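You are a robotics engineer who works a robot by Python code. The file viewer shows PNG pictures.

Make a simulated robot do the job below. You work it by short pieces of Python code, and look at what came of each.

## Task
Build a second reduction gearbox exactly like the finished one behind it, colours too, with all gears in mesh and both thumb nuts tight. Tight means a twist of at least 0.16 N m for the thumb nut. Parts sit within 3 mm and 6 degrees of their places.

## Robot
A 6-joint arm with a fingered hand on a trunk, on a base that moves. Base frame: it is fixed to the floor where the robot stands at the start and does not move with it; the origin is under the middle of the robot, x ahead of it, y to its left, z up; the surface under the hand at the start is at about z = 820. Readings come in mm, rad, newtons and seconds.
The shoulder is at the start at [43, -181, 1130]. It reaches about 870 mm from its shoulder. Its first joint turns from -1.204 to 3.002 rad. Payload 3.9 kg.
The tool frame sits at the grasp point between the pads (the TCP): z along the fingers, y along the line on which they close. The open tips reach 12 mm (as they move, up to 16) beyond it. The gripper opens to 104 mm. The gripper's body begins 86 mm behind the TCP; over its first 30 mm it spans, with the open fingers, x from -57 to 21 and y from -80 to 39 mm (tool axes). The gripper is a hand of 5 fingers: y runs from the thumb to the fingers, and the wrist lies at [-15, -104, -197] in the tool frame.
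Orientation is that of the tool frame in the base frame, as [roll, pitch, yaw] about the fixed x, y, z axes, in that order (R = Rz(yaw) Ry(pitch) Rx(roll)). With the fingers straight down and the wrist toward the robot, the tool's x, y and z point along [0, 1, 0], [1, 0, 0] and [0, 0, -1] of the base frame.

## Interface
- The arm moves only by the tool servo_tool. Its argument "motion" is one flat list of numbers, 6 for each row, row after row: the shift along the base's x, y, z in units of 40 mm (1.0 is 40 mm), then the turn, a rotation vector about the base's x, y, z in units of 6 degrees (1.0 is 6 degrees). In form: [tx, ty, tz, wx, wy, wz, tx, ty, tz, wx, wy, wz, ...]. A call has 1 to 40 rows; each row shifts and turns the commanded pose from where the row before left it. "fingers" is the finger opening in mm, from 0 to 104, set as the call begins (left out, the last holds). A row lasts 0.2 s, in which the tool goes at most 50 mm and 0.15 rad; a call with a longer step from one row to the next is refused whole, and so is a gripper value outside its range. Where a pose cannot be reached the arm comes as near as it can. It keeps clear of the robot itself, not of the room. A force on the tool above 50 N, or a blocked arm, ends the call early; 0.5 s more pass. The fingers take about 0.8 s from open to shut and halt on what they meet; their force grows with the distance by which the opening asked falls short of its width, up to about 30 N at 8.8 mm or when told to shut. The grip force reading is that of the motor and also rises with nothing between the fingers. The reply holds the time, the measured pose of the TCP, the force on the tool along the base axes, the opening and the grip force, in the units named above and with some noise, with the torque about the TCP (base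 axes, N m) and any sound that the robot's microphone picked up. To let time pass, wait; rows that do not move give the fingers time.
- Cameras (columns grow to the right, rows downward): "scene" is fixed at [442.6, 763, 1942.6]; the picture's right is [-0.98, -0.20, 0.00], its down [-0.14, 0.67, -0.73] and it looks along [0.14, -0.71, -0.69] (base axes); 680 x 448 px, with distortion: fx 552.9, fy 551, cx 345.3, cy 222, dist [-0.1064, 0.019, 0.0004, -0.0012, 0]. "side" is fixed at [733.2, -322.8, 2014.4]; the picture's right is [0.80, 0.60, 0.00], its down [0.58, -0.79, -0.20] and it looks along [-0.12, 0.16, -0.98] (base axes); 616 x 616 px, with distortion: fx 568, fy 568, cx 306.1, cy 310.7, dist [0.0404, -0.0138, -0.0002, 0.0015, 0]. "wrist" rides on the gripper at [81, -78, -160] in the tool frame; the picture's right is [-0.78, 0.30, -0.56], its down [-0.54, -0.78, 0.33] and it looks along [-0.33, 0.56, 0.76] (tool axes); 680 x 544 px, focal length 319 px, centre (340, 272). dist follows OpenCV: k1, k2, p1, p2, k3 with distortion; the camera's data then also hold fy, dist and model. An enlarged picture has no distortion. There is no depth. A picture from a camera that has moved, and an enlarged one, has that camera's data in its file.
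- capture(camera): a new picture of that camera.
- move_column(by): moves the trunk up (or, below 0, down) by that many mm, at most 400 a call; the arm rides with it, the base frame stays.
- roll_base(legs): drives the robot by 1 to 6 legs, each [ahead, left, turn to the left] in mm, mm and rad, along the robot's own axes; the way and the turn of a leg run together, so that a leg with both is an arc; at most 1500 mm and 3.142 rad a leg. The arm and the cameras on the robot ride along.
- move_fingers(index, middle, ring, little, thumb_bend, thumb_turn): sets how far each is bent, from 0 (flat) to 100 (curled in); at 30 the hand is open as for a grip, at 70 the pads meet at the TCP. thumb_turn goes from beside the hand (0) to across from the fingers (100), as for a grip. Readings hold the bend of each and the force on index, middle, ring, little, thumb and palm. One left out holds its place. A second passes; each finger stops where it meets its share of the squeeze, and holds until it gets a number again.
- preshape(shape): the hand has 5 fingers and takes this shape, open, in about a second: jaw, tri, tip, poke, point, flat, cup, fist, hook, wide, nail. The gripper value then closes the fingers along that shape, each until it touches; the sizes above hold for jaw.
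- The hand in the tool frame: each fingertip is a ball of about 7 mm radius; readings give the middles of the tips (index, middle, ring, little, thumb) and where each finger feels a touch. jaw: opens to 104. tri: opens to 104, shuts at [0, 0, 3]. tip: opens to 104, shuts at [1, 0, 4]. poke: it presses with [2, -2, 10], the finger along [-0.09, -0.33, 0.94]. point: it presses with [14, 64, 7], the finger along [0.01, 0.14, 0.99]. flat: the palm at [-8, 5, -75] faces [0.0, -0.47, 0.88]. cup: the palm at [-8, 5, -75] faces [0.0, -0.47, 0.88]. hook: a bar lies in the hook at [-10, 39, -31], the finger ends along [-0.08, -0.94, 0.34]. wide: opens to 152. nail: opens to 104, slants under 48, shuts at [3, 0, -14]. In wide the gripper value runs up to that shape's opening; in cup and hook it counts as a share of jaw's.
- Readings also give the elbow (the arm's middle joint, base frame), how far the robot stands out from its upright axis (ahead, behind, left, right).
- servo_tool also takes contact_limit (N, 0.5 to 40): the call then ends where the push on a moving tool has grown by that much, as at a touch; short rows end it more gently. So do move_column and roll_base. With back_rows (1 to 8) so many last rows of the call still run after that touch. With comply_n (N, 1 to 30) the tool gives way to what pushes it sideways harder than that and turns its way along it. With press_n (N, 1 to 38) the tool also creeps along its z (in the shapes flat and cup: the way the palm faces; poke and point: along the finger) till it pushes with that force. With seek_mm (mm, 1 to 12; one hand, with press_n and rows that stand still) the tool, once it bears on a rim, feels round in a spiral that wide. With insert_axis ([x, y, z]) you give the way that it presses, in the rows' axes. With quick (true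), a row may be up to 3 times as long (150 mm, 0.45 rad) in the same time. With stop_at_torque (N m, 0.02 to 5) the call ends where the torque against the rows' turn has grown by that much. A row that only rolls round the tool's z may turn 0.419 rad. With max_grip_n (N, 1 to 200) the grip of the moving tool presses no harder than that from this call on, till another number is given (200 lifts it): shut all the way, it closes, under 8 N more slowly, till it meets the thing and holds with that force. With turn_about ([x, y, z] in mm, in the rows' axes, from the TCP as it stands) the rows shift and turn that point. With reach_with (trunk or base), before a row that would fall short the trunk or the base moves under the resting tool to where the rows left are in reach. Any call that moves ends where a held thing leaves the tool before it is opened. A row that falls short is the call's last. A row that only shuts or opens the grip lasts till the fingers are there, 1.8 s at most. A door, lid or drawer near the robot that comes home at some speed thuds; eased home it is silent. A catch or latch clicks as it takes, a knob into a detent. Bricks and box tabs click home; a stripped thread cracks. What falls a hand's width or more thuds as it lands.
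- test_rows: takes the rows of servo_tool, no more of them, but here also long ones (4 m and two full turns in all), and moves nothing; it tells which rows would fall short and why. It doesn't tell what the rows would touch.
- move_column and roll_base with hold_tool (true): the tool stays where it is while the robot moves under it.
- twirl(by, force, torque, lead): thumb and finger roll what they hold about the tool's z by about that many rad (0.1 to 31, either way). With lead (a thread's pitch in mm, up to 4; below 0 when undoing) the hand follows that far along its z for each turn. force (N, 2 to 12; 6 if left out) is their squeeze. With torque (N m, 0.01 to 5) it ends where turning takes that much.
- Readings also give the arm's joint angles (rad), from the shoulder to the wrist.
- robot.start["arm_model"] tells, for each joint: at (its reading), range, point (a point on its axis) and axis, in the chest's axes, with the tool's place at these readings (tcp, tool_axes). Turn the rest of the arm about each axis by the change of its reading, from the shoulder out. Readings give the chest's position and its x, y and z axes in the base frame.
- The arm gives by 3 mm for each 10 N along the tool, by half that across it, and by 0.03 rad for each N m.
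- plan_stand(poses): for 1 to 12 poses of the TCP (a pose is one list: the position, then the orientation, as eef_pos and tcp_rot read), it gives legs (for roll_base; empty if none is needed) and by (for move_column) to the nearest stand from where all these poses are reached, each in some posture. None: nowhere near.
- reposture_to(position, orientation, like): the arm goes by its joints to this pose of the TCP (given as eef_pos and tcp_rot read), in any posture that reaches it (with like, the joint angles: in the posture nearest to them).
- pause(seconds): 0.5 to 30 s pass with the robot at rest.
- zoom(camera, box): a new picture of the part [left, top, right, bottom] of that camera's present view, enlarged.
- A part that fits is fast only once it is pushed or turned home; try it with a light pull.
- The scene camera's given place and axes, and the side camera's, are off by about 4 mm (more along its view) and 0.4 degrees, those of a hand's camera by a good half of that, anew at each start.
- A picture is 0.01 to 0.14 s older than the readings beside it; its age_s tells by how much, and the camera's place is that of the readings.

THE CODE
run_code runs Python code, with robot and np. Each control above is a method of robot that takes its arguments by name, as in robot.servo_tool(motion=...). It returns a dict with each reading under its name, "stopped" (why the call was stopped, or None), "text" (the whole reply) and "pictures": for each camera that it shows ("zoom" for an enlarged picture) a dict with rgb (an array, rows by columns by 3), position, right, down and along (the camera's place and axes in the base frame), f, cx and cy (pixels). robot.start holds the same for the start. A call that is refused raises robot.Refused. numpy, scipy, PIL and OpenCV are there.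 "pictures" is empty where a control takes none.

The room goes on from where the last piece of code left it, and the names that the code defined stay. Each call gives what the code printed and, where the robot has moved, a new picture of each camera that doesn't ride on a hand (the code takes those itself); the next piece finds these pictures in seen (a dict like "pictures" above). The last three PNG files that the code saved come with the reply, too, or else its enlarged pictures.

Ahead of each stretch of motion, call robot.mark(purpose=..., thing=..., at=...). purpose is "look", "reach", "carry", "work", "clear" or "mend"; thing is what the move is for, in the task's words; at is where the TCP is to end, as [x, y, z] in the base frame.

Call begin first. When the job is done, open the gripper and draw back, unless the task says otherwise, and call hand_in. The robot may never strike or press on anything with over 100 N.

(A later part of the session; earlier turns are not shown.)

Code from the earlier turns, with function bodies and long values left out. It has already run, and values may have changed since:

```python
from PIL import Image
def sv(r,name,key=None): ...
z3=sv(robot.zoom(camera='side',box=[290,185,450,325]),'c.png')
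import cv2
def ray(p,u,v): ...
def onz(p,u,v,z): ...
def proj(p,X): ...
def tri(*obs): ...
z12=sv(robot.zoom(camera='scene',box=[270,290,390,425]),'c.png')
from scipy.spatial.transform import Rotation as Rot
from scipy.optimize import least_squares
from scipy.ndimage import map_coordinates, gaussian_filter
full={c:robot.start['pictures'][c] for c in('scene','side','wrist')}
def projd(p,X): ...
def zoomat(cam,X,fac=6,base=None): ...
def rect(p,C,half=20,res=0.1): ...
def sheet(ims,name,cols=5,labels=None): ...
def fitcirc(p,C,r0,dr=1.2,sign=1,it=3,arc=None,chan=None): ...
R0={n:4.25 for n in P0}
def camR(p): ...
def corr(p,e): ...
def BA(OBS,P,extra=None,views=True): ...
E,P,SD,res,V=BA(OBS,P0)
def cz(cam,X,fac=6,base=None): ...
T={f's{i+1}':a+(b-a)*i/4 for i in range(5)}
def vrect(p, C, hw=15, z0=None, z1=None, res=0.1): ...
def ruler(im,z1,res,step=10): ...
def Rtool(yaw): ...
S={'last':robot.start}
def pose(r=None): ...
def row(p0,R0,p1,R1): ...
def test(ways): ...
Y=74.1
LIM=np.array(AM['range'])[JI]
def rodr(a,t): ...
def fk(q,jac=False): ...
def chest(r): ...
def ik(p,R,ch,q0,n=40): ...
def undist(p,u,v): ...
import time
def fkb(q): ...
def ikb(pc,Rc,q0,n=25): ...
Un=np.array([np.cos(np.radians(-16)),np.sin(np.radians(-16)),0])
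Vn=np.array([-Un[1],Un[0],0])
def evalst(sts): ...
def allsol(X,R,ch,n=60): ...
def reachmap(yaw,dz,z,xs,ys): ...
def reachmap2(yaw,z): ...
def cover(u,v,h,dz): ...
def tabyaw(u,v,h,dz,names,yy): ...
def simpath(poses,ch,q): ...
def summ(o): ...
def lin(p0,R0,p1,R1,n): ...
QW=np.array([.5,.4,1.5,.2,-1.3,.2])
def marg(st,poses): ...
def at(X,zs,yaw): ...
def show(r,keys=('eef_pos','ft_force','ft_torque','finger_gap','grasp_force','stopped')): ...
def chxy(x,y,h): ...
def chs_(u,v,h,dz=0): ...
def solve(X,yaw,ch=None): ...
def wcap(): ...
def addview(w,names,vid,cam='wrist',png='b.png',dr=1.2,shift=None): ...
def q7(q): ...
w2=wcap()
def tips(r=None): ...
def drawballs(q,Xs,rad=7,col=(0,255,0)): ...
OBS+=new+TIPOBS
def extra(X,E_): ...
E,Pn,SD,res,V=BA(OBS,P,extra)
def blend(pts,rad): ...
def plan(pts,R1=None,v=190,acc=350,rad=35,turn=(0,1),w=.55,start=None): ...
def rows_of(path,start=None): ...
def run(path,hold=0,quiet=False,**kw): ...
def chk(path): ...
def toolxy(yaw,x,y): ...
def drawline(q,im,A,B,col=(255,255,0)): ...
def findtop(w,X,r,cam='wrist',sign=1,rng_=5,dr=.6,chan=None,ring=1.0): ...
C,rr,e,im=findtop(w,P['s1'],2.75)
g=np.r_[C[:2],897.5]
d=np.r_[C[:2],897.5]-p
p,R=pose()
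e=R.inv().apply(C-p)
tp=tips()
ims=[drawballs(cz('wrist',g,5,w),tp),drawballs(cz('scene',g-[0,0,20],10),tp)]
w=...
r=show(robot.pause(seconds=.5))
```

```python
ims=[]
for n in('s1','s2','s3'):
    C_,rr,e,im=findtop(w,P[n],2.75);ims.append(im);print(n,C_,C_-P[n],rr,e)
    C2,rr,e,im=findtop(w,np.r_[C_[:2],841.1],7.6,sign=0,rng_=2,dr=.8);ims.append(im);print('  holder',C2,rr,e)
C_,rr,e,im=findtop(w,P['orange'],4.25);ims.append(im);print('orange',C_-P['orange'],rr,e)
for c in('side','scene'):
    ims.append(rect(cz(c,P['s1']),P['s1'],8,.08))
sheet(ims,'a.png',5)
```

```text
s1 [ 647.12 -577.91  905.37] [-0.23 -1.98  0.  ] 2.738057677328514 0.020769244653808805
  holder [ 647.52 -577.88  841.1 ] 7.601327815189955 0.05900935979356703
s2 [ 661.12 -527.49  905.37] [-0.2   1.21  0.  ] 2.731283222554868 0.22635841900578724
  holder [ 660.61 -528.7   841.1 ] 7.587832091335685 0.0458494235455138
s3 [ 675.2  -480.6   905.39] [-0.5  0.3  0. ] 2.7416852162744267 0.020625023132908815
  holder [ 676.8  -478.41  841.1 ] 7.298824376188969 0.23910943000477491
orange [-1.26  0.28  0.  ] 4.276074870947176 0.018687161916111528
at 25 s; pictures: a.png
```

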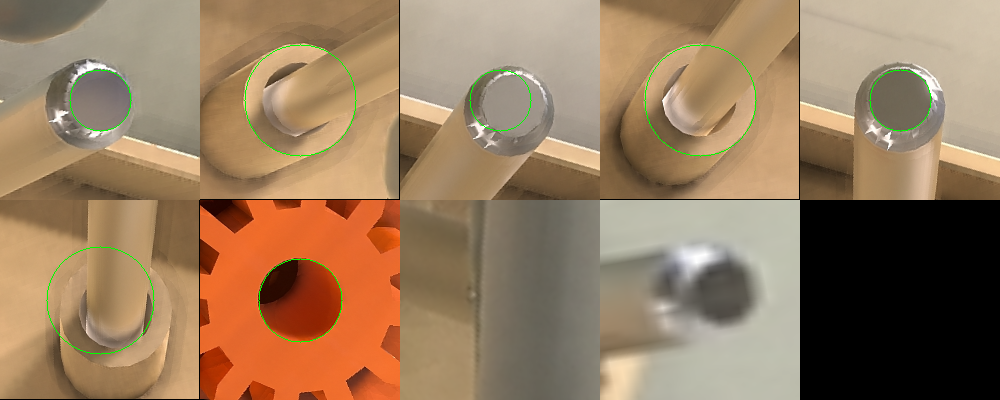

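```python
LOG=[]
def lm(w,names):
    out={}
    for n in names:
        C_,rr,e,im=findtop(w,P[n],2.75 if n[0]=='s' and len(n)==2 else R0[n],rng_=4);out[n]=C_
    return out
def logit(tag,names):
    w=wcap();L=lm(w,names);p,R=pose();LOG.append((tag,S['cmd'][0].copy(),p,np.array(S['last']['joint angles']),L,w['position']));print(tag,{n:(L[n]-P[n])[:2] for n in L});return w,L
P['s1']=np.array([647.13,-577.9,905.37])
w,L=logit('a',['s1','s3','orange'])
p,R=pose();d=np.r_[(L['s1']-p)[:2]+toolxy(Y,0,.4)[:2],0];print(d)
r=run([(S['cmd'][0]+d/2,S['cmd'][1]),(S['cmd'][0]+d,S['cmd'][1])],hold=1);print(r['joint angles'])
w,L=logit('b',['s1','s3','orange'])
p,R=pose();e=R.inv().apply(L['s1']-p);print('shaft in tool',e)
tp=tips();ims=[drawballs(cz('wrist',g,5,w),tp),drawballs(cz('scene',g-[0,0,20],10),tp)];sheet(ims,'a.png',2)
```

```text
a {'s1': array([-0.01, -0.01]), 's3': array([-0.5 ,  0.29]), 'orange': array([-1.26,  0.28])}
[-1.1  -1.72  0.  ]
pos [ 646.9 -578.   896.9] err [-0.44 -0.47  0.2 ] [-0.08 -0.07  0.04] F [-0.9, 0.4, -0.2] T [0.01, 0.0, 0.02] gap 21.8 grip 0.0 stop None
[0.614, 0.496, 0.0, 1.077, 0.374, -1.079, 0.051]
b {'s1': array([-0.48,  0.26]), 's3': array([-1.19,  0.48]), 'orange': array([-1.64,  0.29])}
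shaft in tool [ 0.27 -0.32 -8.47]
at 26 s; pictures: scene, side, a.png
```

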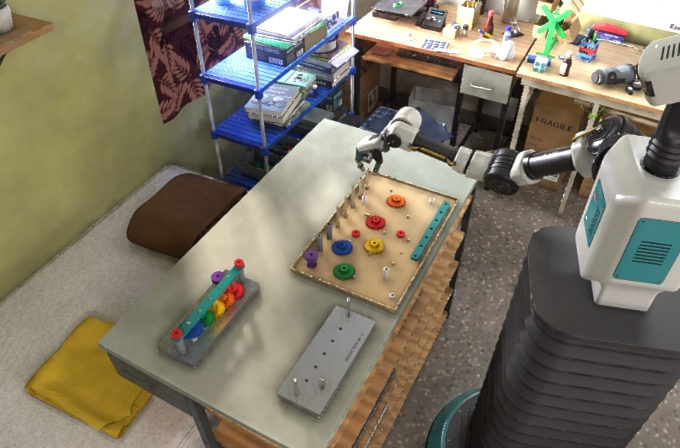

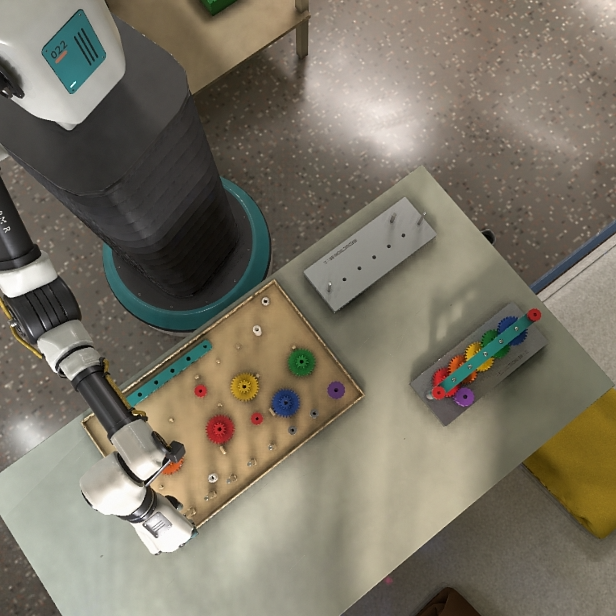

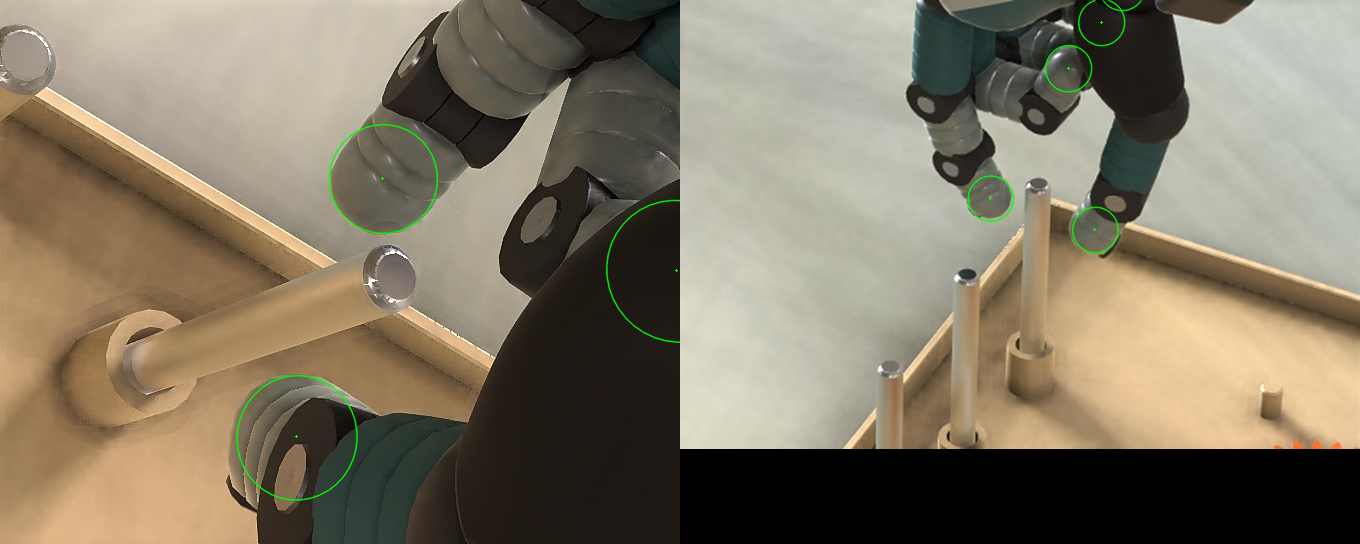

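```python
P['s1']=L['s1']
r=run([],hold=4,fingers=0,max_grip_n=12);print(r['finger forces'],r['fingertips'],r.get('touch'))
w=wcap();tp=tips();ims=[drawline(q,drawballs(q,tp),np.r_[P['s1'][:2],825],P['s1']) for q in(cz('wrist',g-[0,0,10],5,w),cz('scene',g-[0,0,25],10))];sheet(ims,'a.png',2)
```

```text
pos [ 646.9 -577.6  896.5] err [-0.44 -0.07 -0.2 ] [-0.08 -0.07  0.04] F [-0.2, 0.2, 0.0] T [0.02, 0.01, 0.0] gap 7.7 grip 5.2 stop None
[4.3, 0.0, 0.1, 0.0, 4.3, 0.0] [[2.1, 10.8, 3.1], [-9.3, -2.2, -54.7], [-25.3, -7.6, -63.7], [-35.9, -7.1, -67.7], [0.1, -8.3, 2.6]] [[0.0, 4.7, 2.7], None, None, None, [-0.6, -3.4, 3.1]]
at 28 s; pictures: scene, side, a.png
```

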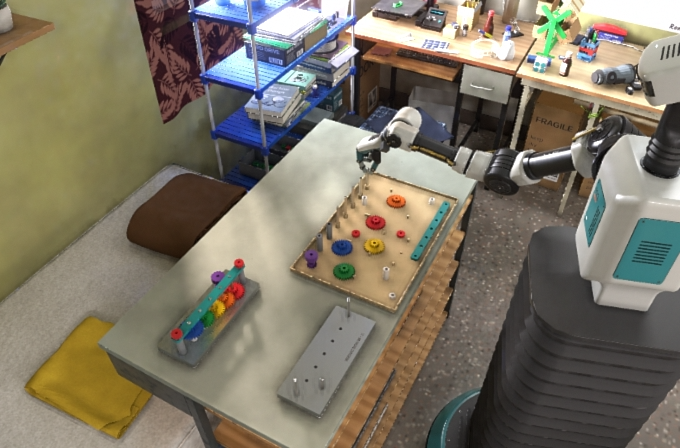

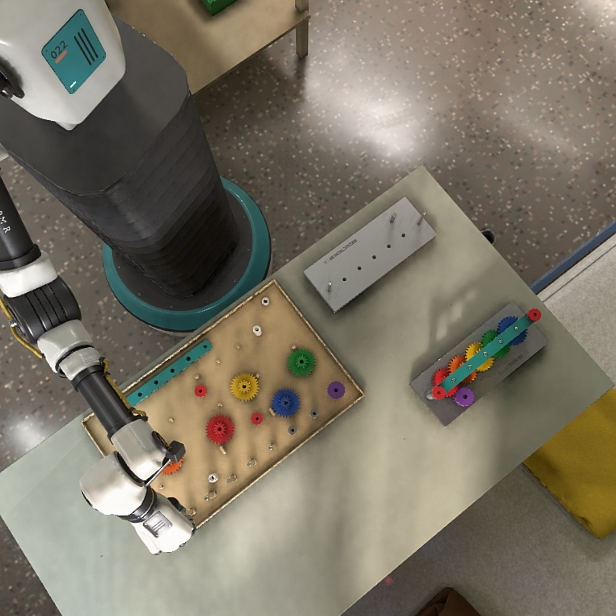

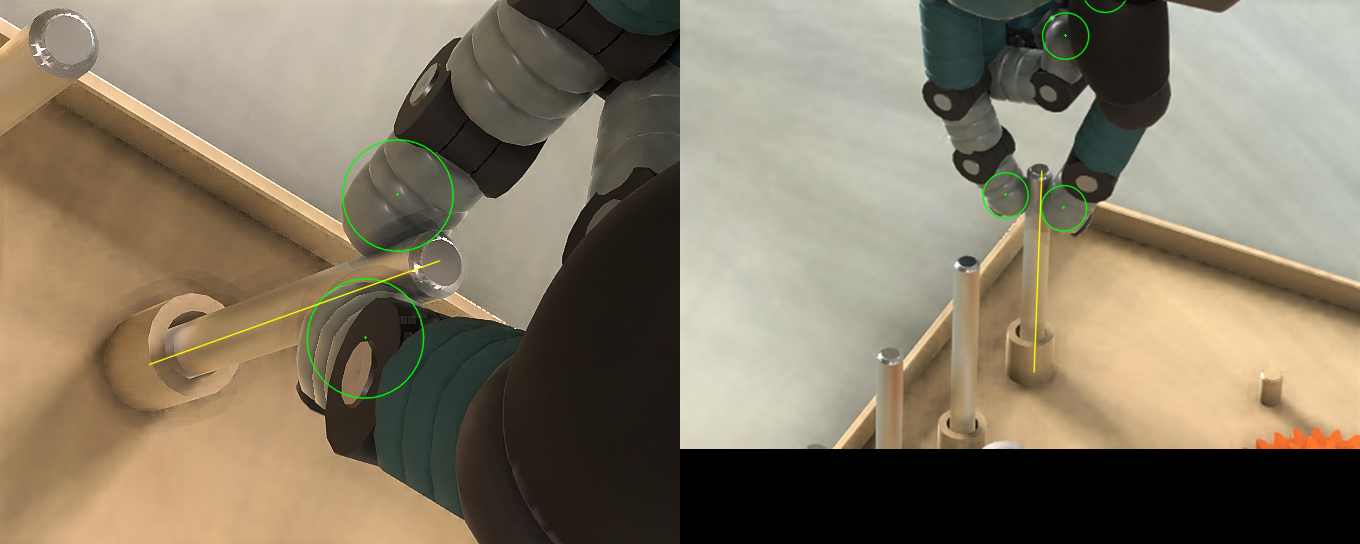

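```python
for n,o in dict(stub=((z3,402,152),(z12,314,292)),studA=((z3,521,142),(z12,226,292)),studB=((z3,155,413),(z12,401,28))).items():
    P[n]=tri((corr(o[0][0],E['side']),*o[0][1:]),(corr(o[1][0],E['scene']),*o[1][1:]))[0];print(n,P[n])
P['s5']=T['s5']+[1.4,1,0];P['s5'][2]=905.4;P['br']=(P['br0']+P['br6'])/2
PICK={**{n:(895,1000) for n in('s2','s3','s4','s5')},**{n:(838,950) for n in('red','orange','yellow','green','blue','sp1','sp2','sp3','sp4','nut1','nut2')},'purple':(862,970),'post1':(875,980),'post2':(875,980),'br':(835,950)}
PLACE={'h1':(855,990),'h2':(850,990),'h3':(850,990),'h4':(850,990),'h5':(850,990),'stub':(875,970),'studA':(890,985),'studB':(890,985)}
YS=(45,60,75,90,105)
keys=[];X_=[];R_=[]
for n,zz in {**PICK,**PLACE}.items():
    for y in YS:
        for z in zz:keys.append((n,y));X_.append(np.r_[P[n][:2],z]);R_.append(Rtool(y).as_matrix())
X_=np.array(X_);R_=np.array(R_);NM=list({**PICK,**PLACE})
STS=[(u,v,h) for u in(-40,0,40,80) for v in range(-120,301,60) for h in range(-10,41,10)]
t=time.time();M=[]
for st in STS:
    ch=chs_(*st);q,e,pts,sm=ikb((X_-ch[0])@ch[1],ch[1].T@R_,QW,18);mg=np.minimum(q-LIM[:,0],LIM[:,1]-q).min(1)
    ok=(e<3e-3)&(np.linalg.det(fkb(q)[2])<0)&(q[:,4]<0)
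    M.append(np.where(ok,np.minimum(mg,sm),-.1).reshape(len(NM),len(YS),2).min(2))
M=np.array(M);print(time.time()-t)
def mm(n):
    m=M[:,NM.index(n)];return m[:,2] if (n in PLACE or n=='br') else m.max(1)
SEQ=['h1','red','h1','purple','stub','s5','h2','sp1','h2','orange','h2','s2','h3','sp2','h3','yellow','h3','s3','h4','sp3','h4','green','h4','s4','h5','sp4','h5','blue','h5','post2','studB','post1','studA','br','h3','nut2','studB','nut1','studA']
def dp(SEQ,thr,cur=None):
    A=np.array(STS,float);D=np.hypot(A[:,None,0]-A[None,:,0],A[:,None,1]-A[None,:,1])/400+abs(A[:,None,2]-A[None,:,2])/60;D=np.where(D>0,D+1,0)
    c=np.zeros(len(STS)) if cur is None else np.where(np.arange(len(STS))==STS.index(cur),0,1e3);back=[]
    for n in SEQ:
        m=mm(n);tot=c[:,None]+D;b=tot.argmin(0);back.append(b);c=tot.min(0)+np.where(m<thr,1e3,0)-np.minimum(m,.3)*1.5
    i=c.argmin();out=[]
    for b in back[::-1]:out.append(i);i=b[i]
    return [(n,STS[i],round(float(mm(n)[i]),2),YS[M[i,NM.index(n)].argmax()]) for n,i in zip(SEQ,out[::-1])]
for thr in(.13,.18):
    o=dp(SEQ,thr,(80,-60,0));print(thr,sum(o[i][1]!=o[i-1][1] for i in range(1,len(o))));print(o)
```

```text
stub [622.13 147.1  880.15]
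studA [672.65 176.55 911.06]
studB [604.37 -59.31 910.88]
21.09343910217285
0.13 11
[('h1', (-40, 60, 20), 0.17, 105), ('red', (-40, 60, 20), 0.21, 45), ('h1', (-40, 60, 30), 0.31, 105), ('purple', (-40, 60, 30), 0.2, 75), ('stub', (-40, 60, 30), 0.29, 105), ('s5', (-40, 60, 30), 0.15, 60), ('h2', (-40, 60, 30), 0.36, 105), ('sp1', (-40, 60, 30), 0.15, 45), ('h2', (-40, 60, 30), 0.36, 105), ('orange', (-40, 60, 10), 0.15, 45), ('h2', (-40, 60, 20), 0.22, 105), ('s2', (0, 0, 20), 0.16, 45), ('h3', (-40, 0, 20), 0.2, 105), ('sp2', (-40, -60, 10), 0.14, 45), ('h3', (-40, -60, 30), 0.22, 105), ('yellow', (-40, -60, 30), 0.26, 45), ('h3', (-40, -60, 30), 0.22, 105), ('s3', (-40, -60, 30), 0.16, 60), ('h4', (-40, -60, 30), 0.3, 105), ('sp3', (-40, -60, 30), 0.15, 60), ('h4', (-40, -60, 30), 0.3, 105), ('green', (-40, -60, 30), 0.37, 75), ('h4', (-40, -60, 30), 0.3, 105), ('s4', (-40, -60, 30), 0.19, 60), ('h5', (-40, -60, 30), 0.36, 105), ('sp4', (-40, -60, 30), 0.3, 60), ('h5', (-40, -60, 30), 0.36, 105), ('blue', (-40, -60, 30), 0.29, 75), ('h5', (-40, -60, 30), 0.36, 105), ('post2', (0, 0, 30), 0.26, 45), ('studB', (0, 0, 30), 0.3, 90), ('post1', (0, 0, 30), 0.28, 60), ('studA', (0, 0, 30), 0.19, 105), ('br', (-40, 0, 0), 0.28, 45), ('h3', (-40, 0, 20), 0.2, 105), ('nut2', (-40, 0, 20), 0.14, 45), ('studB', (-40, 0, 20), 0.39, 105), ('nut1', (-40, 0, 20), 0.27, 60), ('studA', (-40, 60, 30), 0.27, 105)]
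0.18 14
[('h1', (0, 0, 30), 0.22, 105), ('red', (0, 0, 20), 0.22, 45), ('h1', (0, 0, 30), 0.22, 105), ('purple', (0, 0, 30), 0.3, 75), ('stub', (-40, 0, 30), 0.22, 105), ('s5', (-40, 0, 30), 0.19, 60), ('h2', (-40, 0, 30), 0.26, 105), ('sp1', (-40, 0, 30), 0.24, 60), ('h2', (-40, 0, 30), 0.26, 105), ('orange', (-40, -60, 20), 0.19, 45), ('h2', (0, -60, 30), 0.2, 105), ('s2', (0, -60, 20), 0.21, 60), ('h3', (0, -60, 30), 0.24, 105), ('sp2', (0, -60, 0), 0.29, 45), ('h3', (0, -60, 30), 0.24, 105), ('yellow', (0, -60, 30), 0.21, 45), ('h3', (0, -60, 30), 0.24, 105), ('s3', (0, -120, 30), 0.22, 45), ('h4', (0, -120, 30), 0.22, 105), ('sp3', (0, -120, 30), 0.2, 45), ('h4', (0, -120, 30), 0.22, 105), ('green', (0, -120, 30), 0.41, 90), ('h4', (0, -120, 30), 0.22, 105), ('s4', (0, -120, 30), 0.27, 45), ('h5', (0, -120, 30), 0.26, 105), ('sp4', (0, -120, 30), 0.33, 75), ('h5', (0, -120, 30), 0.26, 105), ('blue', (0, -120, 30), 0.36, 75), ('h5', (0, -120, 30), 0.26, 105), ('post2', (0, -120, 30), 0.29, 75), ('studB', (0, -120, 30), 0.32, 105), ('post1', (0, -120, 30), 0.26, 90), ('studA', (-40, 60, 30), 0.27, 105), ('br', (-40, 60, 0), 0.21, 45), ('h3', (-40, 120, 10), 0.18, 105), ('nut2', (-40, 120, 10), 0.21, 45), ('studB', (-40, 120, 10), 0.44, 90), ('nut1', (-40, 120, 20), 0.2, 60), ('studA', (-40, 120, 20), 0.19, 105)]
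at 28 s; pictures: none, as the robot has not moved
```

```python
def basepose(r=None):
    r=r or S['last'];c,R=chest(r);h=np.arctan2(R[1,0],R[0,0]);Rz=Rot.from_euler('z',h).as_matrix();return (c-Rz@np.array([-21.5,-3.5,0]))[:2],h
print(basepose(),S['last']['robot x, y, heading'])
def stxy(st):X=st[0]*Un+st[1]*Vn;return X[:2],np.radians(st[2])
def before_roll(st,X,yaw):
    # where the tool must be now so that the roll brings it to X,yaw
    b0,h0=basepose();b1,h1=stxy(st);R=Rot.from_euler('z',h0-h1)
    return np.r_[b0,0]+R.apply(np.array(X)-np.r_[b1,0]),yaw+np.degrees(h0-h1)
def roll(st):
    b0,h0=basepose();b1,h1=stxy(st);th=h1-h0;d=Rot.from_euler('z',-h0).apply(np.r_[b1-b0,0])[:2]
    if abs(th)>1e-3:
        Vm=np.array([[np.sin(th),-(1-np.cos(th))],[1-np.cos(th),np.sin(th)]])/th;d=np.linalg.solve(Vm,d)
    if np.hypot(*d)<12:d*=0
    r=robot.roll_base(legs=[[float(d[0]),float(d[1]),float(th)]]);S['last']=r;S['cmd']=pose(r)
    print('rolled',basepose(),r['robot x, y, heading'],'want',b1,round(h1,3),'tcp',r['eef_pos'],np.degrees(r['tcp_rot']),r['stopped'],r['finger_gap'],r['grasp_force']);return r
st=(0,0,30);X,yw=before_roll(st,np.r_[P['h1'][:2],1000],Y);print(X,yw)
c=S['cmd'][0];path=plan([c+[0,0,22]],v=40)
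path+=plan([np.r_[c[:2],1000],X],yw,start=path[-1],rad=25,turn=(.25,1))
print(len(path))
if chk(path):
    robot.mark(purpose='carry',thing='first shaft',at=[float(P['h1'][0]),float(P['h1'][1]),897.])
    r=run(path);print(r['finger forces'],r['touch'])
    if r['finger_gap']>4: r=roll(st)
w=wcap();Image.fromarray(w['rgb']).save('a.png')
```

```text
(array([ 56.5, -81.5]), np.float64(1.9602145432402892e-05)) [55.3, -81.5, 0.003]
[ 696.95 -294.41 1000.  ] 44.10112312020267
17
err 0.000 sm 0.29 mg 0.22 dq 0.14 elz 1065 q [ 0.8  -0.18  1.14 -0.62 -1.5   0.81]
pos [ 697.5 -294.1  997.3] err [ 0.55  0.31 -2.7 ] [0.11 0.18 0.02] F [-0.1, 0.0, -0.1] T [0.02, 0.04, -0.02] gap 6.6 grip 5.7 stop None
[3.9, 0.1, 0.0, 0.0, 4.2, 0.0] [[-0.8, 5.1, 2.6], None, None, None, [-0.2, -3.0, 3.1]]
rolled (array([ 0.67, -3.58]), np.float64(0.53771847481057)) [4.5, -3.5, 0.536] want [0. 0.] 0.524 tcp [661.8, 139.8, 997.3] [-179.74    0.     75.  ] None 6.6 5.2
at 34 s; pictures: scene, side, a.png
```

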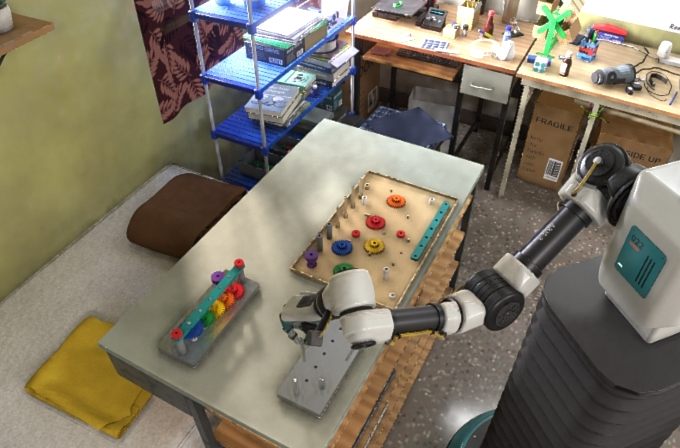

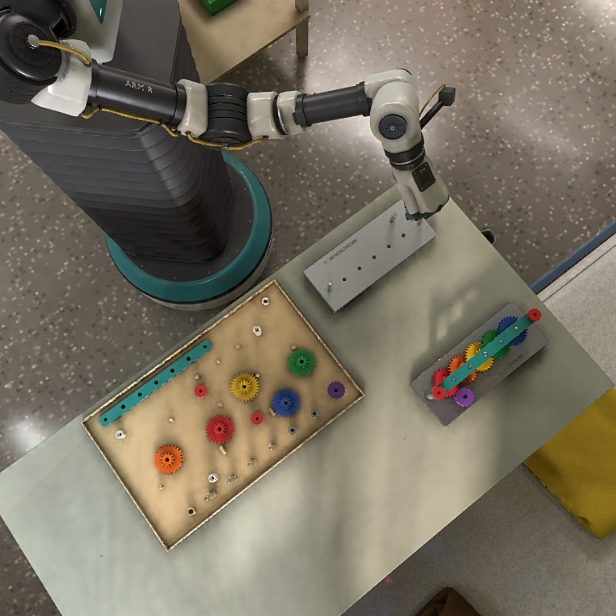

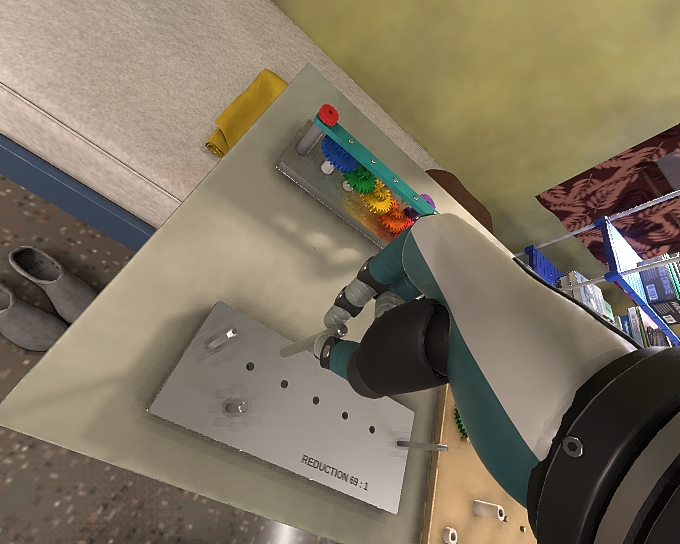

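```python
new=addview(w,['h1','h2','h3','h4','h5','mnutB'],'v3',png='c.png')
p,R=pose();top=p+R.apply([-.4,1,-9]);bot=p+R.apply([-.4,1,71])
ims=[drawline(q,np.ascontiguousarray(q['rgb']).copy(),top,bot) for q in(cz('wrist',(top+bot)/2,6,w),cz('scene',(top+bot)/2,9))]
ims+=[cz('wrist',[930,30,865],4.5,w)['rgb'],cz('wrist',(P['stub']+P['studA'])/2-[0,0,15],4,w)['rgb']]
sheet(ims,'a.png',2)
```

```text
h1 [-2.07 -0.24] 4.12 0.02
h2 [-2.05 -0.24] 4.11 0.02
h3 [-2.01 -0.35] 4.12 0.02
h4 [-2.02 -0.35] 4.12 0.02
h5 [-2.11 -0.43] 4.11 0.02
mnutB [-2.53 -0.01] 3.28 0.07
at 34 s; pictures: c.png, a.png
```

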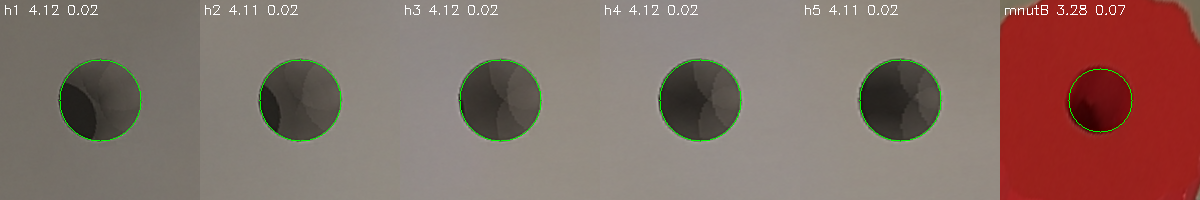

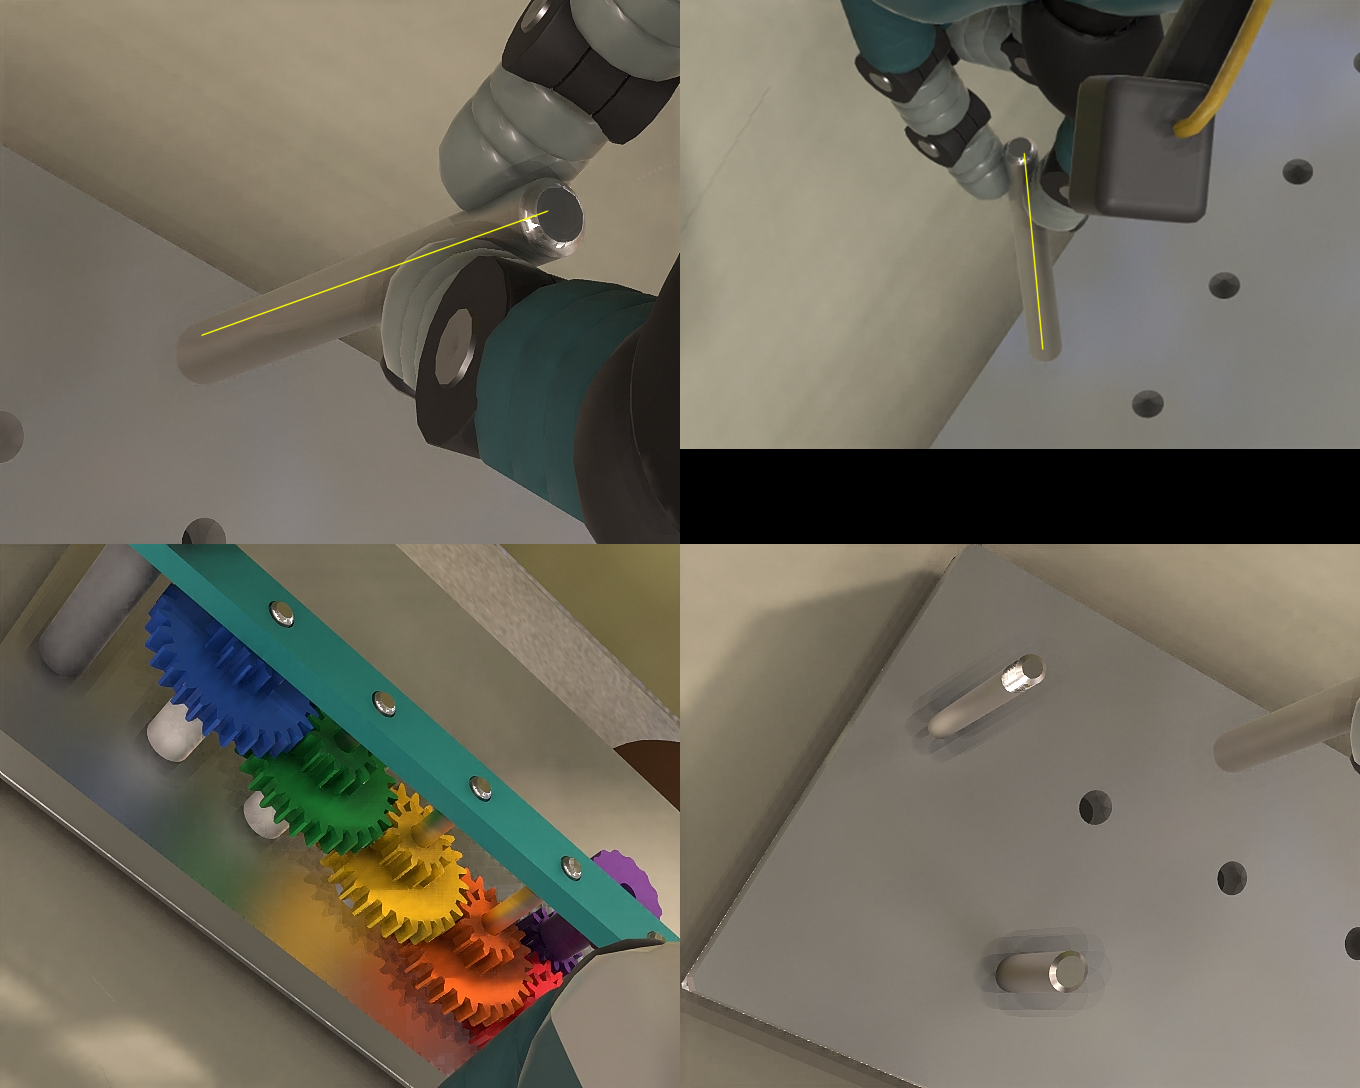

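```python
def basis(a):
    a=a/np.linalg.norm(a);e1=np.cross(a,[1.,0,0] if abs(a[0])<.9 else [0,1.,0]);e1/=np.linalg.norm(e1);return a,e1,np.cross(a,e1)
def cyl_contour(q,A,a,r,s0,s1,end=None,top=None,n=24):
    # A: a point on the axis, a: axis pointing down; side lines from s0..s1; far arc at s=end
    a=a/np.linalg.norm(a);o=q['position'];v=A-o;v=v-(v@a)*a;D=np.linalg.norm(v);v/=D;e=np.cross(a,v);al=np.arcsin(r/D)
    pts=[];nr=[]
    for sg in(1,-1):
        nn=sg*e*np.cos(al)-v*np.sin(al)
        for s in np.linspace(s0,s1,n):pts.append(A+a*s+r*nn);nr.append(nn)
    if end is not None:
        for t in np.linspace(-1.3,1.3,n):
            nn=-v*np.cos(t)+e*np.sin(t);pts.append(A+a*end+r*nn);nr.append(nn)
    pts=np.array(pts);nr=np.array(nr);uv=proj(q,pts);t_=np.zeros_like(uv)
    for k in range(0,len(uv),n):t_[k:k+n]=np.gradient(uv[k:k+n],axis=0)
    N=np.c_[t_[:,1],-t_[:,0]];N/=np.linalg.norm(N,axis=1)[:,None];N*=np.sign(((proj(q,pts+nr*.1)-uv)*N).sum(1))[:,None]
    return uv,N
def ring_contour(q,C,a,r,t0=0,t1=2*np.pi,n=36):
    a,e1,e2=basis(a);t=np.linspace(t0,t1,n,endpoint=False);nn=np.cos(t)[:,None]*e1+np.sin(t)[:,None]*e2;tt=-np.sin(t)[:,None]*e1+np.cos(t)[:,None]*e2
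    uv=proj(q,C+r*nn);t_=proj(q,C+r*nn+.05*tt)-uv;N=np.c_[t_[:,1],-t_[:,0]];N/=np.linalg.norm(N,axis=1)[:,None];N*=np.sign(((proj(q,C+1.02*r*nn)-uv)*N).sum(1))[:,None];return uv,N
def gradimg(q,sig=1.2):
    if '_g' not in q:
        lab=cv2.cvtColor(np.asarray(q['rgb']).astype(np.float32)/255,cv2.COLOR_RGB2Lab)*np.array([1,2,2],np.float32)
        lab=cv2.GaussianBlur(lab,(0,0),sig);q['_g']=(np.gradient(lab,axis=1),np.gradient(lab,axis=0))
    return q['_g']
def edge_at(q,uv,N,cap=1.0):
    gx,gy=gradimg(q);sh=uv.shape[:-1];u=uv.reshape(-1,2).astype(np.float32);N=np.broadcast_to(N,uv.shape).reshape(-1,2)
    xi=np.clip(np.round(u[:,0]).astype(int),0,gx.shape[1]-1);yi=np.clip(np.round(u[:,1]).astype(int),0,gx.shape[0]-1)
    gn=np.linalg.norm(gx[yi,xi]*N[:,:1]+gy[yi,xi]*N[:,1:],axis=1);gt=np.linalg.norm(gx[yi,xi]*N[:,1:]-gy[yi,xi]*N[:,:1],axis=1)
    return np.maximum(gn-gt,0).reshape(sh)
def edgefit(q,fun,x0,prior,wins=(6,4,3),grid=None):
    x=np.array(x0,float)
    if grid is not None:
        sc=[np.sqrt(np.minimum(edge_at(q,*fun(g)),4)).mean() for g in grid];x=np.array(grid[int(np.argmax(sc))],float)
    for wn in wins:
        uv,N=fun(x);s=np.arange(-wn,wn+.1,.5);g=edge_at(q,uv[:,None]+s[None,:,None]*N[:,None],N[:,None]);g=gaussian_filter(g,(0,1.5));j=g.argmax(1);tg=uv+s[j][:,None]*N;wt=np.minimum(g.max(1)/.5,1)
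        sol=least_squares(lambda y:np.r_[((fun(y)[0]-tg)*N).sum(1)*wt,prior(y)],x,loss='cauchy',f_scale=1.);x=sol.x
    uv,N=fun(x);return x,float(np.median(abs(((uv-tg)*N).sum(1)))),uv
def dots(q,*uvs,col=(0,255,0)):
    im=np.ascontiguousarray(q['rgb']).copy()
    for uv in uvs:
        for a in uv:cv2.circle(im,(int(round(a[0])),int(round(a[1]))),1,col,-1)
    return im
def shaft_in_hand(w,ztop):
    p,R=pose();tc=S['last']['touch'];mid=(np.array(tc[0])+tc[4])/2
    q=cz('wrist',p+R.apply([0,0,ztop+35]),6,w);dn=R.apply([0,0,1.])
    f1=lambda x:ring_contour(q,p+R.apply([x[0],x[1],ztop]),dn,2.75)
    x1,e1,uv1=edgefit(q,f1,mid[:2],lambda y:[0],grid=[mid[:2]+[a,b] for a in np.arange(-2.5,2.6,.25) for b in np.arange(-2.5,2.6,.25)],wins=(3,2))
    A=np.r_[x1,ztop]
    def ax(x):a=np.r_[x,0.];a[2]=np.sqrt(6400-a@a);return a/80
    f2=lambda x:cyl_contour(q,p+R.apply(A),R.apply(ax(x)),4.,35,77,78.75)
    x2,e2,uv2=edgefit(q,f2,[0,0],lambda y:[0],grid=[[a,b] for a in np.arange(-7,7.1,.35) for b in np.arange(-7,7.1,.35)])
    B=A+80*ax(x2);print('top',A,'tip',B,'lean deg',np.degrees(x2/80),'touch mid',mid,'fit',round(e1,2),round(e2,2));return A,B,dots(q,uv1,uv2)
A,B,im=shaft_in_hand(w,-8.9);sheet([im],'a.png',1)
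```

```text
top [-1.88  1.42 -8.9 ] tip [-1.17 -1.35 71.05] lean deg [ 0.51 -1.99] touch mid [0.25 1.15 3.3 ] fit 0.53 0.47
at 34 s; pictures: a.png
```

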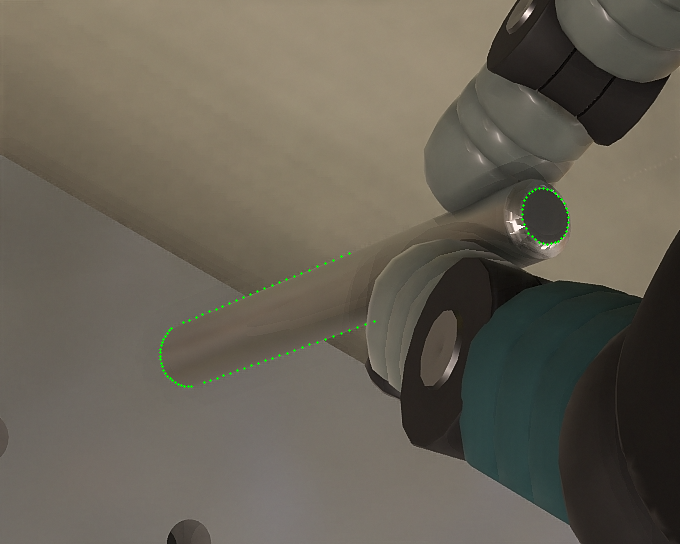

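```python
OBS+=new
def plumb(axis_tool,yaw):
    R=Rtool(yaw);a=R.apply(axis_tool/np.linalg.norm(axis_tool));c=np.cross(a,[0,0,-1.]);return Rot.from_rotvec(c/max(np.linalg.norm(c),1e-9)*np.arcsin(np.linalg.norm(c)))*R
def locate(w,names,png=None,verbose=True):
    # returns d: (where the readings' frame puts the map) - map
    Aa=[];bb=[];ims=[]
    for n in names:
        u,v=projd(w,P[n])
        if not(5<u<675 and 5<v<539):continue
        C_,rr,e,im=findtop(w,P[n],R0[n],rng_=4,sign=SIGN.get(n,1));ims.append(im)
        if e>.09 or abs(rr-R0[n])>.2:
            if verbose:print('  skip',n,round(rr,2),round(e,2))
            continue
        v=C_-corr(w,E['wrist'])['position'];sl=v[:2]/v[2]
        Aa+=[[1,0,-sl[0]],[0,1,-sl[1]]];bb+=list((C_-P[n])[:2])
    if png and ims:sheet(ims,png,6)
    Aa=np.array(Aa).reshape(-1,3);bb=np.array(bb);d=np.linalg.solve(Aa.T@Aa/.01+np.eye(3)/np.array([9,9,1.5]),Aa.T@bb/.01)
    if verbose:print('locate',d,'n',len(bb)//2,'res',np.round(Aa@d-bb,2))
    return d
SIGN={}
for i in range(1,6):R0[f'h{i}']=4.12
HS=['h1','h2','h3','h4','h5']
d=locate(w,HS)
Rg=plumb(B-A,Y);ZP=841.2
g=P['h1']+d+[0,0,4]-Rg.apply(B)
path=plan([g+[0,0,40],g],Rg,v=90,turn=(0,.6))
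robot.mark(purpose='carry',thing='first shaft',at=[float(v) for v in g-[0,0,18]])
r=run(path,hold=1)
w=wcap();d=locate(w,HS[1:]);A,B,im=shaft_in_hand(w,-8.9);p,R=pose();print('tip - hole',p+R.apply(B)-P['h1']-d)
q=cz('scene',P['h1']+[0,0,25],10);sheet([im,q['rgb']],'a.png',2)
```

```text
locate [-2.08 -0.11  0.37] n 5 res [ 0.04  0.01  0.01 -0.04 -0.04  0.03 -0.04 -0.02  0.03  0.02]
pos [659.  138.1 916.4] err [ 0.55  0.35 -0.19] [ 0.14 -0.1   0.05] F [0.1, -0.2, -0.3] T [0.02, 0.0, -0.01] gap 6.6 grip 5.0 stop None
locate [-2.04  1.15  0.38] n 4 res [-0.1   0.01 -0.1   0.05  0.03 -0.03  0.18 -0.04]
top [-0.17  0.84 -8.9 ] tip [ 0.43 -2.14 71.04] lean deg [ 0.43 -2.14] touch mid [-0.25  0.45  2.75] fit 0.9 0.02
tip - hole [0.31 1.02 3.76]
at 36 s; pictures: scene, side, a.png
```

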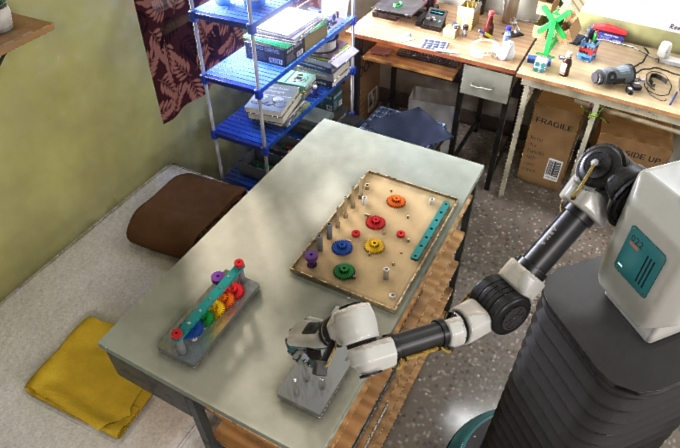

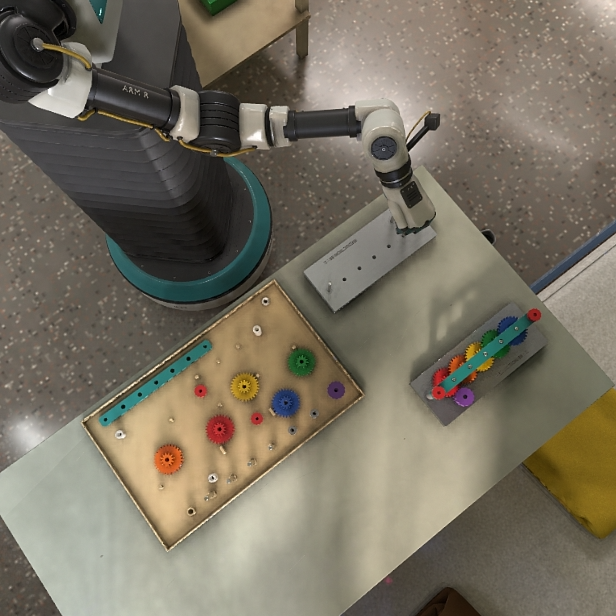

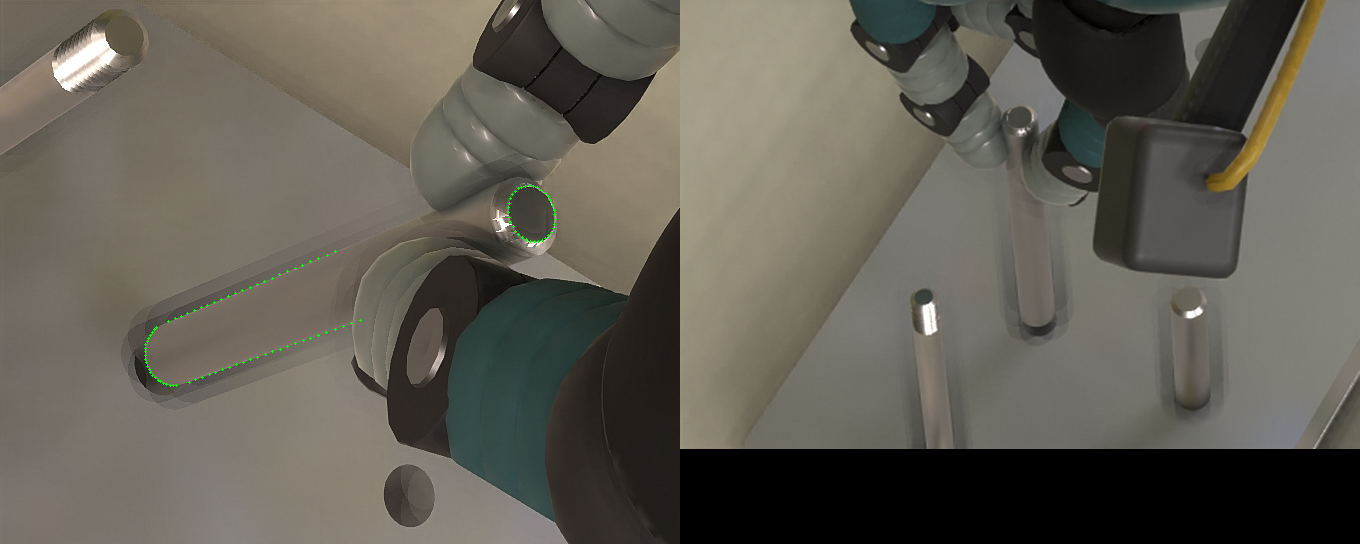

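```python
rr_=robot.capture(camera='wrist');print({k:v for k,v in rr_.items() if k not in('pictures','text')})
def camintool(w,r):
    p,R=pose(r);return R.inv().apply(w['position']-p),R.inv().as_matrix()@camR(w)
print(camintool(full['wrist'],robot.start)[0],camintool(rr_['pictures']['wrist'],S['last'])[0],camintool(w,S['last'])[0])
print([ (l[0],Rtool(Y).inv().apply(l[5]-l[2])) for l in LOG])
print(w['position'],rr_['pictures']['wrist']['position'],[o[1]['position'] for o in new])
```

```text
{'stopped': None, 'taken': ''}
[  81.36  -77.96 -158.79] [  79.71  -77.16 -159.63] [  79.71  -77.16 -159.63]
[('a', array([  79.87,  -79.52, -161.5 ])), ('b', array([  79.51,  -79.32, -160.4 ]))]
[ 601.4  238.3 1072.7] [ 601.4  238.3 1072.7] [array([ 608.1,  235.5, 1158.3]), array([ 608.1,  235.5, 1158.3]), array([ 608.1,  235.5, 1158.3]), array([ 608.1,  235.5, 1158.3]), array([ 608.1,  235.5, 1158.3]), array([ 608.1,  235.5, 1158.3])]
at 36 s; pictures: none, as the robot has not moved
```

```python
CT=np.array([81.,-78,-160])
CR=Rot.from_matrix([camintool(a,b)[1] for a,b in((full['wrist'],robot.start),(w,S['last']))]);print(np.degrees((CR[0]*CR[1].inv()).as_rotvec()));CR=CR.mean()
def tpose(w):
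    R=Rot.from_matrix(camR(w))*CR.inv();return np.array(w['position'])-R.apply(CT),R
w3=new[0][1];pa,Ra=tpose(w3);pb,Rb=tpose(w);da=np.array([-2.08,-.11,.37])
print('true move',(pb-d)-(pa-da),'commanded',S['cmd'][0]-[661.8,139.8,997.3],'rot err',np.degrees((Rb*S['cmd'][1].inv()).as_rotvec()))
print('v2 tcp by camera',tpose(w2)[0],'cmd',T['s1'][:2],965)
for l in LOG:print(l[0],'cmd',l[1],'reading',l[2],'camera',l[5]-Rtool(Y).apply(CT))
def shaft_in_hand(w,ztop,A0=(1,0)):
    p,R=tpose(w);A0=np.array(A0,float)
    q=cz('wrist',p+R.apply([0,0,ztop+35]),6,w);dn=R.apply([0,0,1.])
    f1=lambda x:ring_contour(q,p+R.apply([x[0],x[1],ztop]),dn,2.75)
    x1,e1,uv1=edgefit(q,f1,A0,lambda y:[0],grid=[A0+[a,b] for a in np.arange(-3,3.1,.2) for b in np.arange(-3,3.1,.2)],wins=(3,2))
    A=np.r_[x1,ztop]
    def ax(x):a=np.r_[x,0.];a[2]=np.sqrt(6400-a@a);return a/80
    f2=lambda x:cyl_contour(q,p+R.apply(A),R.apply(ax(x)),4.,35,77,78.75)
    x2,e2,uv2=edgefit(q,f2,[0,0],lambda y:[0],grid=[[a,b] for a in np.arange(-7,7.1,.35) for b in np.arange(-7,7.1,.35)])
    B=A+80*ax(x2);print('top',A,'tip',B,'lean deg',np.degrees(x2/80),'fit',round(e1,2),round(e2,2));return A,B,dots(q,uv1,uv2)
A,B,im=shaft_in_hand(w,-8.7);print('tip - hole',pb+Rb.apply(B)-P['h1']-d)
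# scene camera: the tip against the hole
q=cz('scene',P['h1']+[0,0,25],12);tip=pb+Rb.apply(B)-d;a=Rb.apply(B-A)/80
f=lambda x:cyl_contour(q,tip+[x[0],0,x[1]],a,4.,-45,-3,-1.25)
x,e,uv=edgefit(q,f,[0,0],lambda y:[0],grid=[[i,j] for i in np.arange(-2,2.1,.25) for j in np.arange(-3,3.1,.25)],wins=(3,2));print('scene offset x,z',x,e)
sheet([im,dots(q,uv,ring_contour(q,P['h1'],np.array([0,0,1.]),4.12)[0])],'a.png',2)
```

```text
[-0.14 -0.05 -0.08]
true move [ -2.61  -1.84 -82.03] commanded [ -3.35  -2.05 -80.71] rot err [ 0.19 -0.04  0.01]
v2 tcp by camera [ 647.31 -580.37  965.05] cmd [ 647.68 -578.89] 965
a cmd [ 648.44 -575.81  896.7 ] reading [ 648.6 -576.3  895.4] camera [ 646.83 -576.97  896.9 ]
b cmd [ 647.34 -577.53  896.7 ] reading [ 646.9 -578.   896.9] camera [ 645.23 -579.07  897.3 ]
top [ 0.74  0.56 -8.7 ] tip [ 1.46 -2.43 71.24] lean deg [ 0.51 -2.14] fit 0.53 0.04
tip - hole [0.47 0.75 3.07]
scene offset x,z [-0.64  0.73] 0.40885306446550196
at 36 s; pictures: a.png
```

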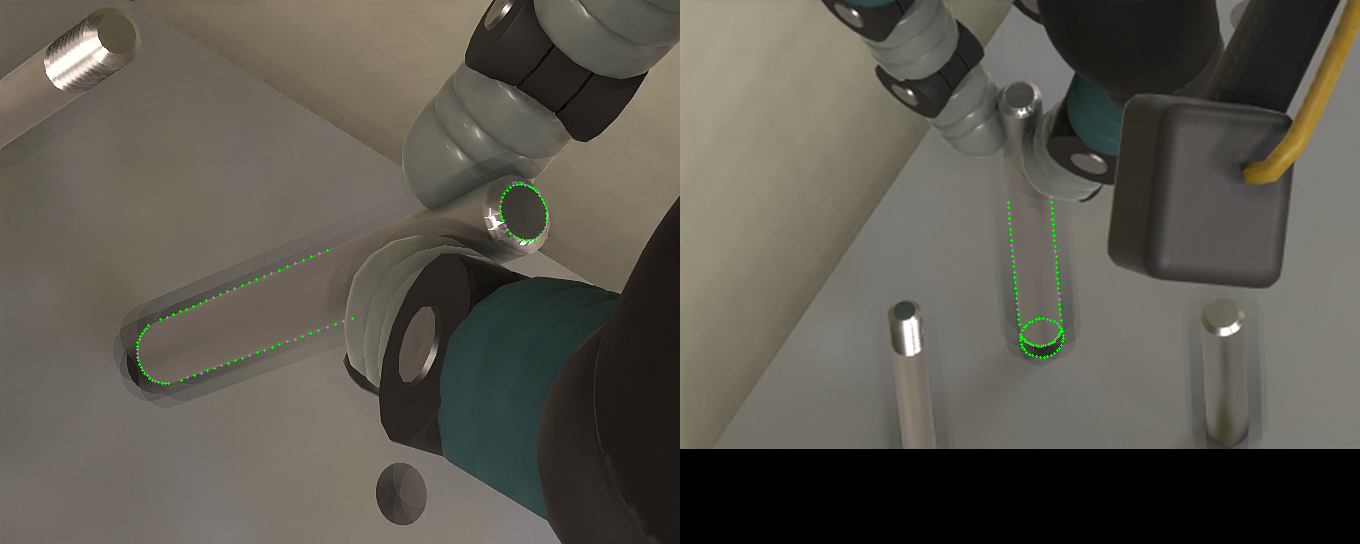

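```python
c,Rc=S['cmd'];dl=np.array([-.2,-.85,0])
path=[(c+dl+[0,0,-z],Rc) for z in(0.5,2,4,6,8,11,14,17,19,21)]
robot.mark(purpose='carry',thing='first shaft',at=[float(v) for v in path[-2][0]])
r=run(path,contact_limit=3);print(r['finger forces'],r['touch'])
w=wcap();d=locate(w,HS[1:]);pb,Rb=tpose(w);print('true tcp',pb-d)
q=cz('scene',P['h1']+[0,0,35],10);q2=cz('wrist',P['h1']+[0,0,35],5,w)
sheet([drawline(k,dots(k),P['h1']+dd,P['h1']+dd+[0,0,65]) for k,dd in((q2,d),(q,0))],'a.png',2)
```

```text
pos [658.8 135.8 897.5] err [ 0.55 -1.1   1.91] [ 0.2  -0.11  0.22] F [1.2, 0.7, 1.6] T [-0.03, -0.03, -0.03] gap 6.8 grip 6.3 stop None
[4.3, 0.1, 0.0, 0.0, 4.5, 0.0] [[-1.1, 4.7, 3.4], None, None, None, [-0.5, -2.9, 2.9]]
  skip h3 4.29 0.35
locate [-1.46  1.69  1.  ] n 3 res [-0.05  0.   -0.01 -0.02  0.06  0.01]
true tcp [659.75 134.32 897.19]
at 38 s; pictures: scene, side, a.png
```

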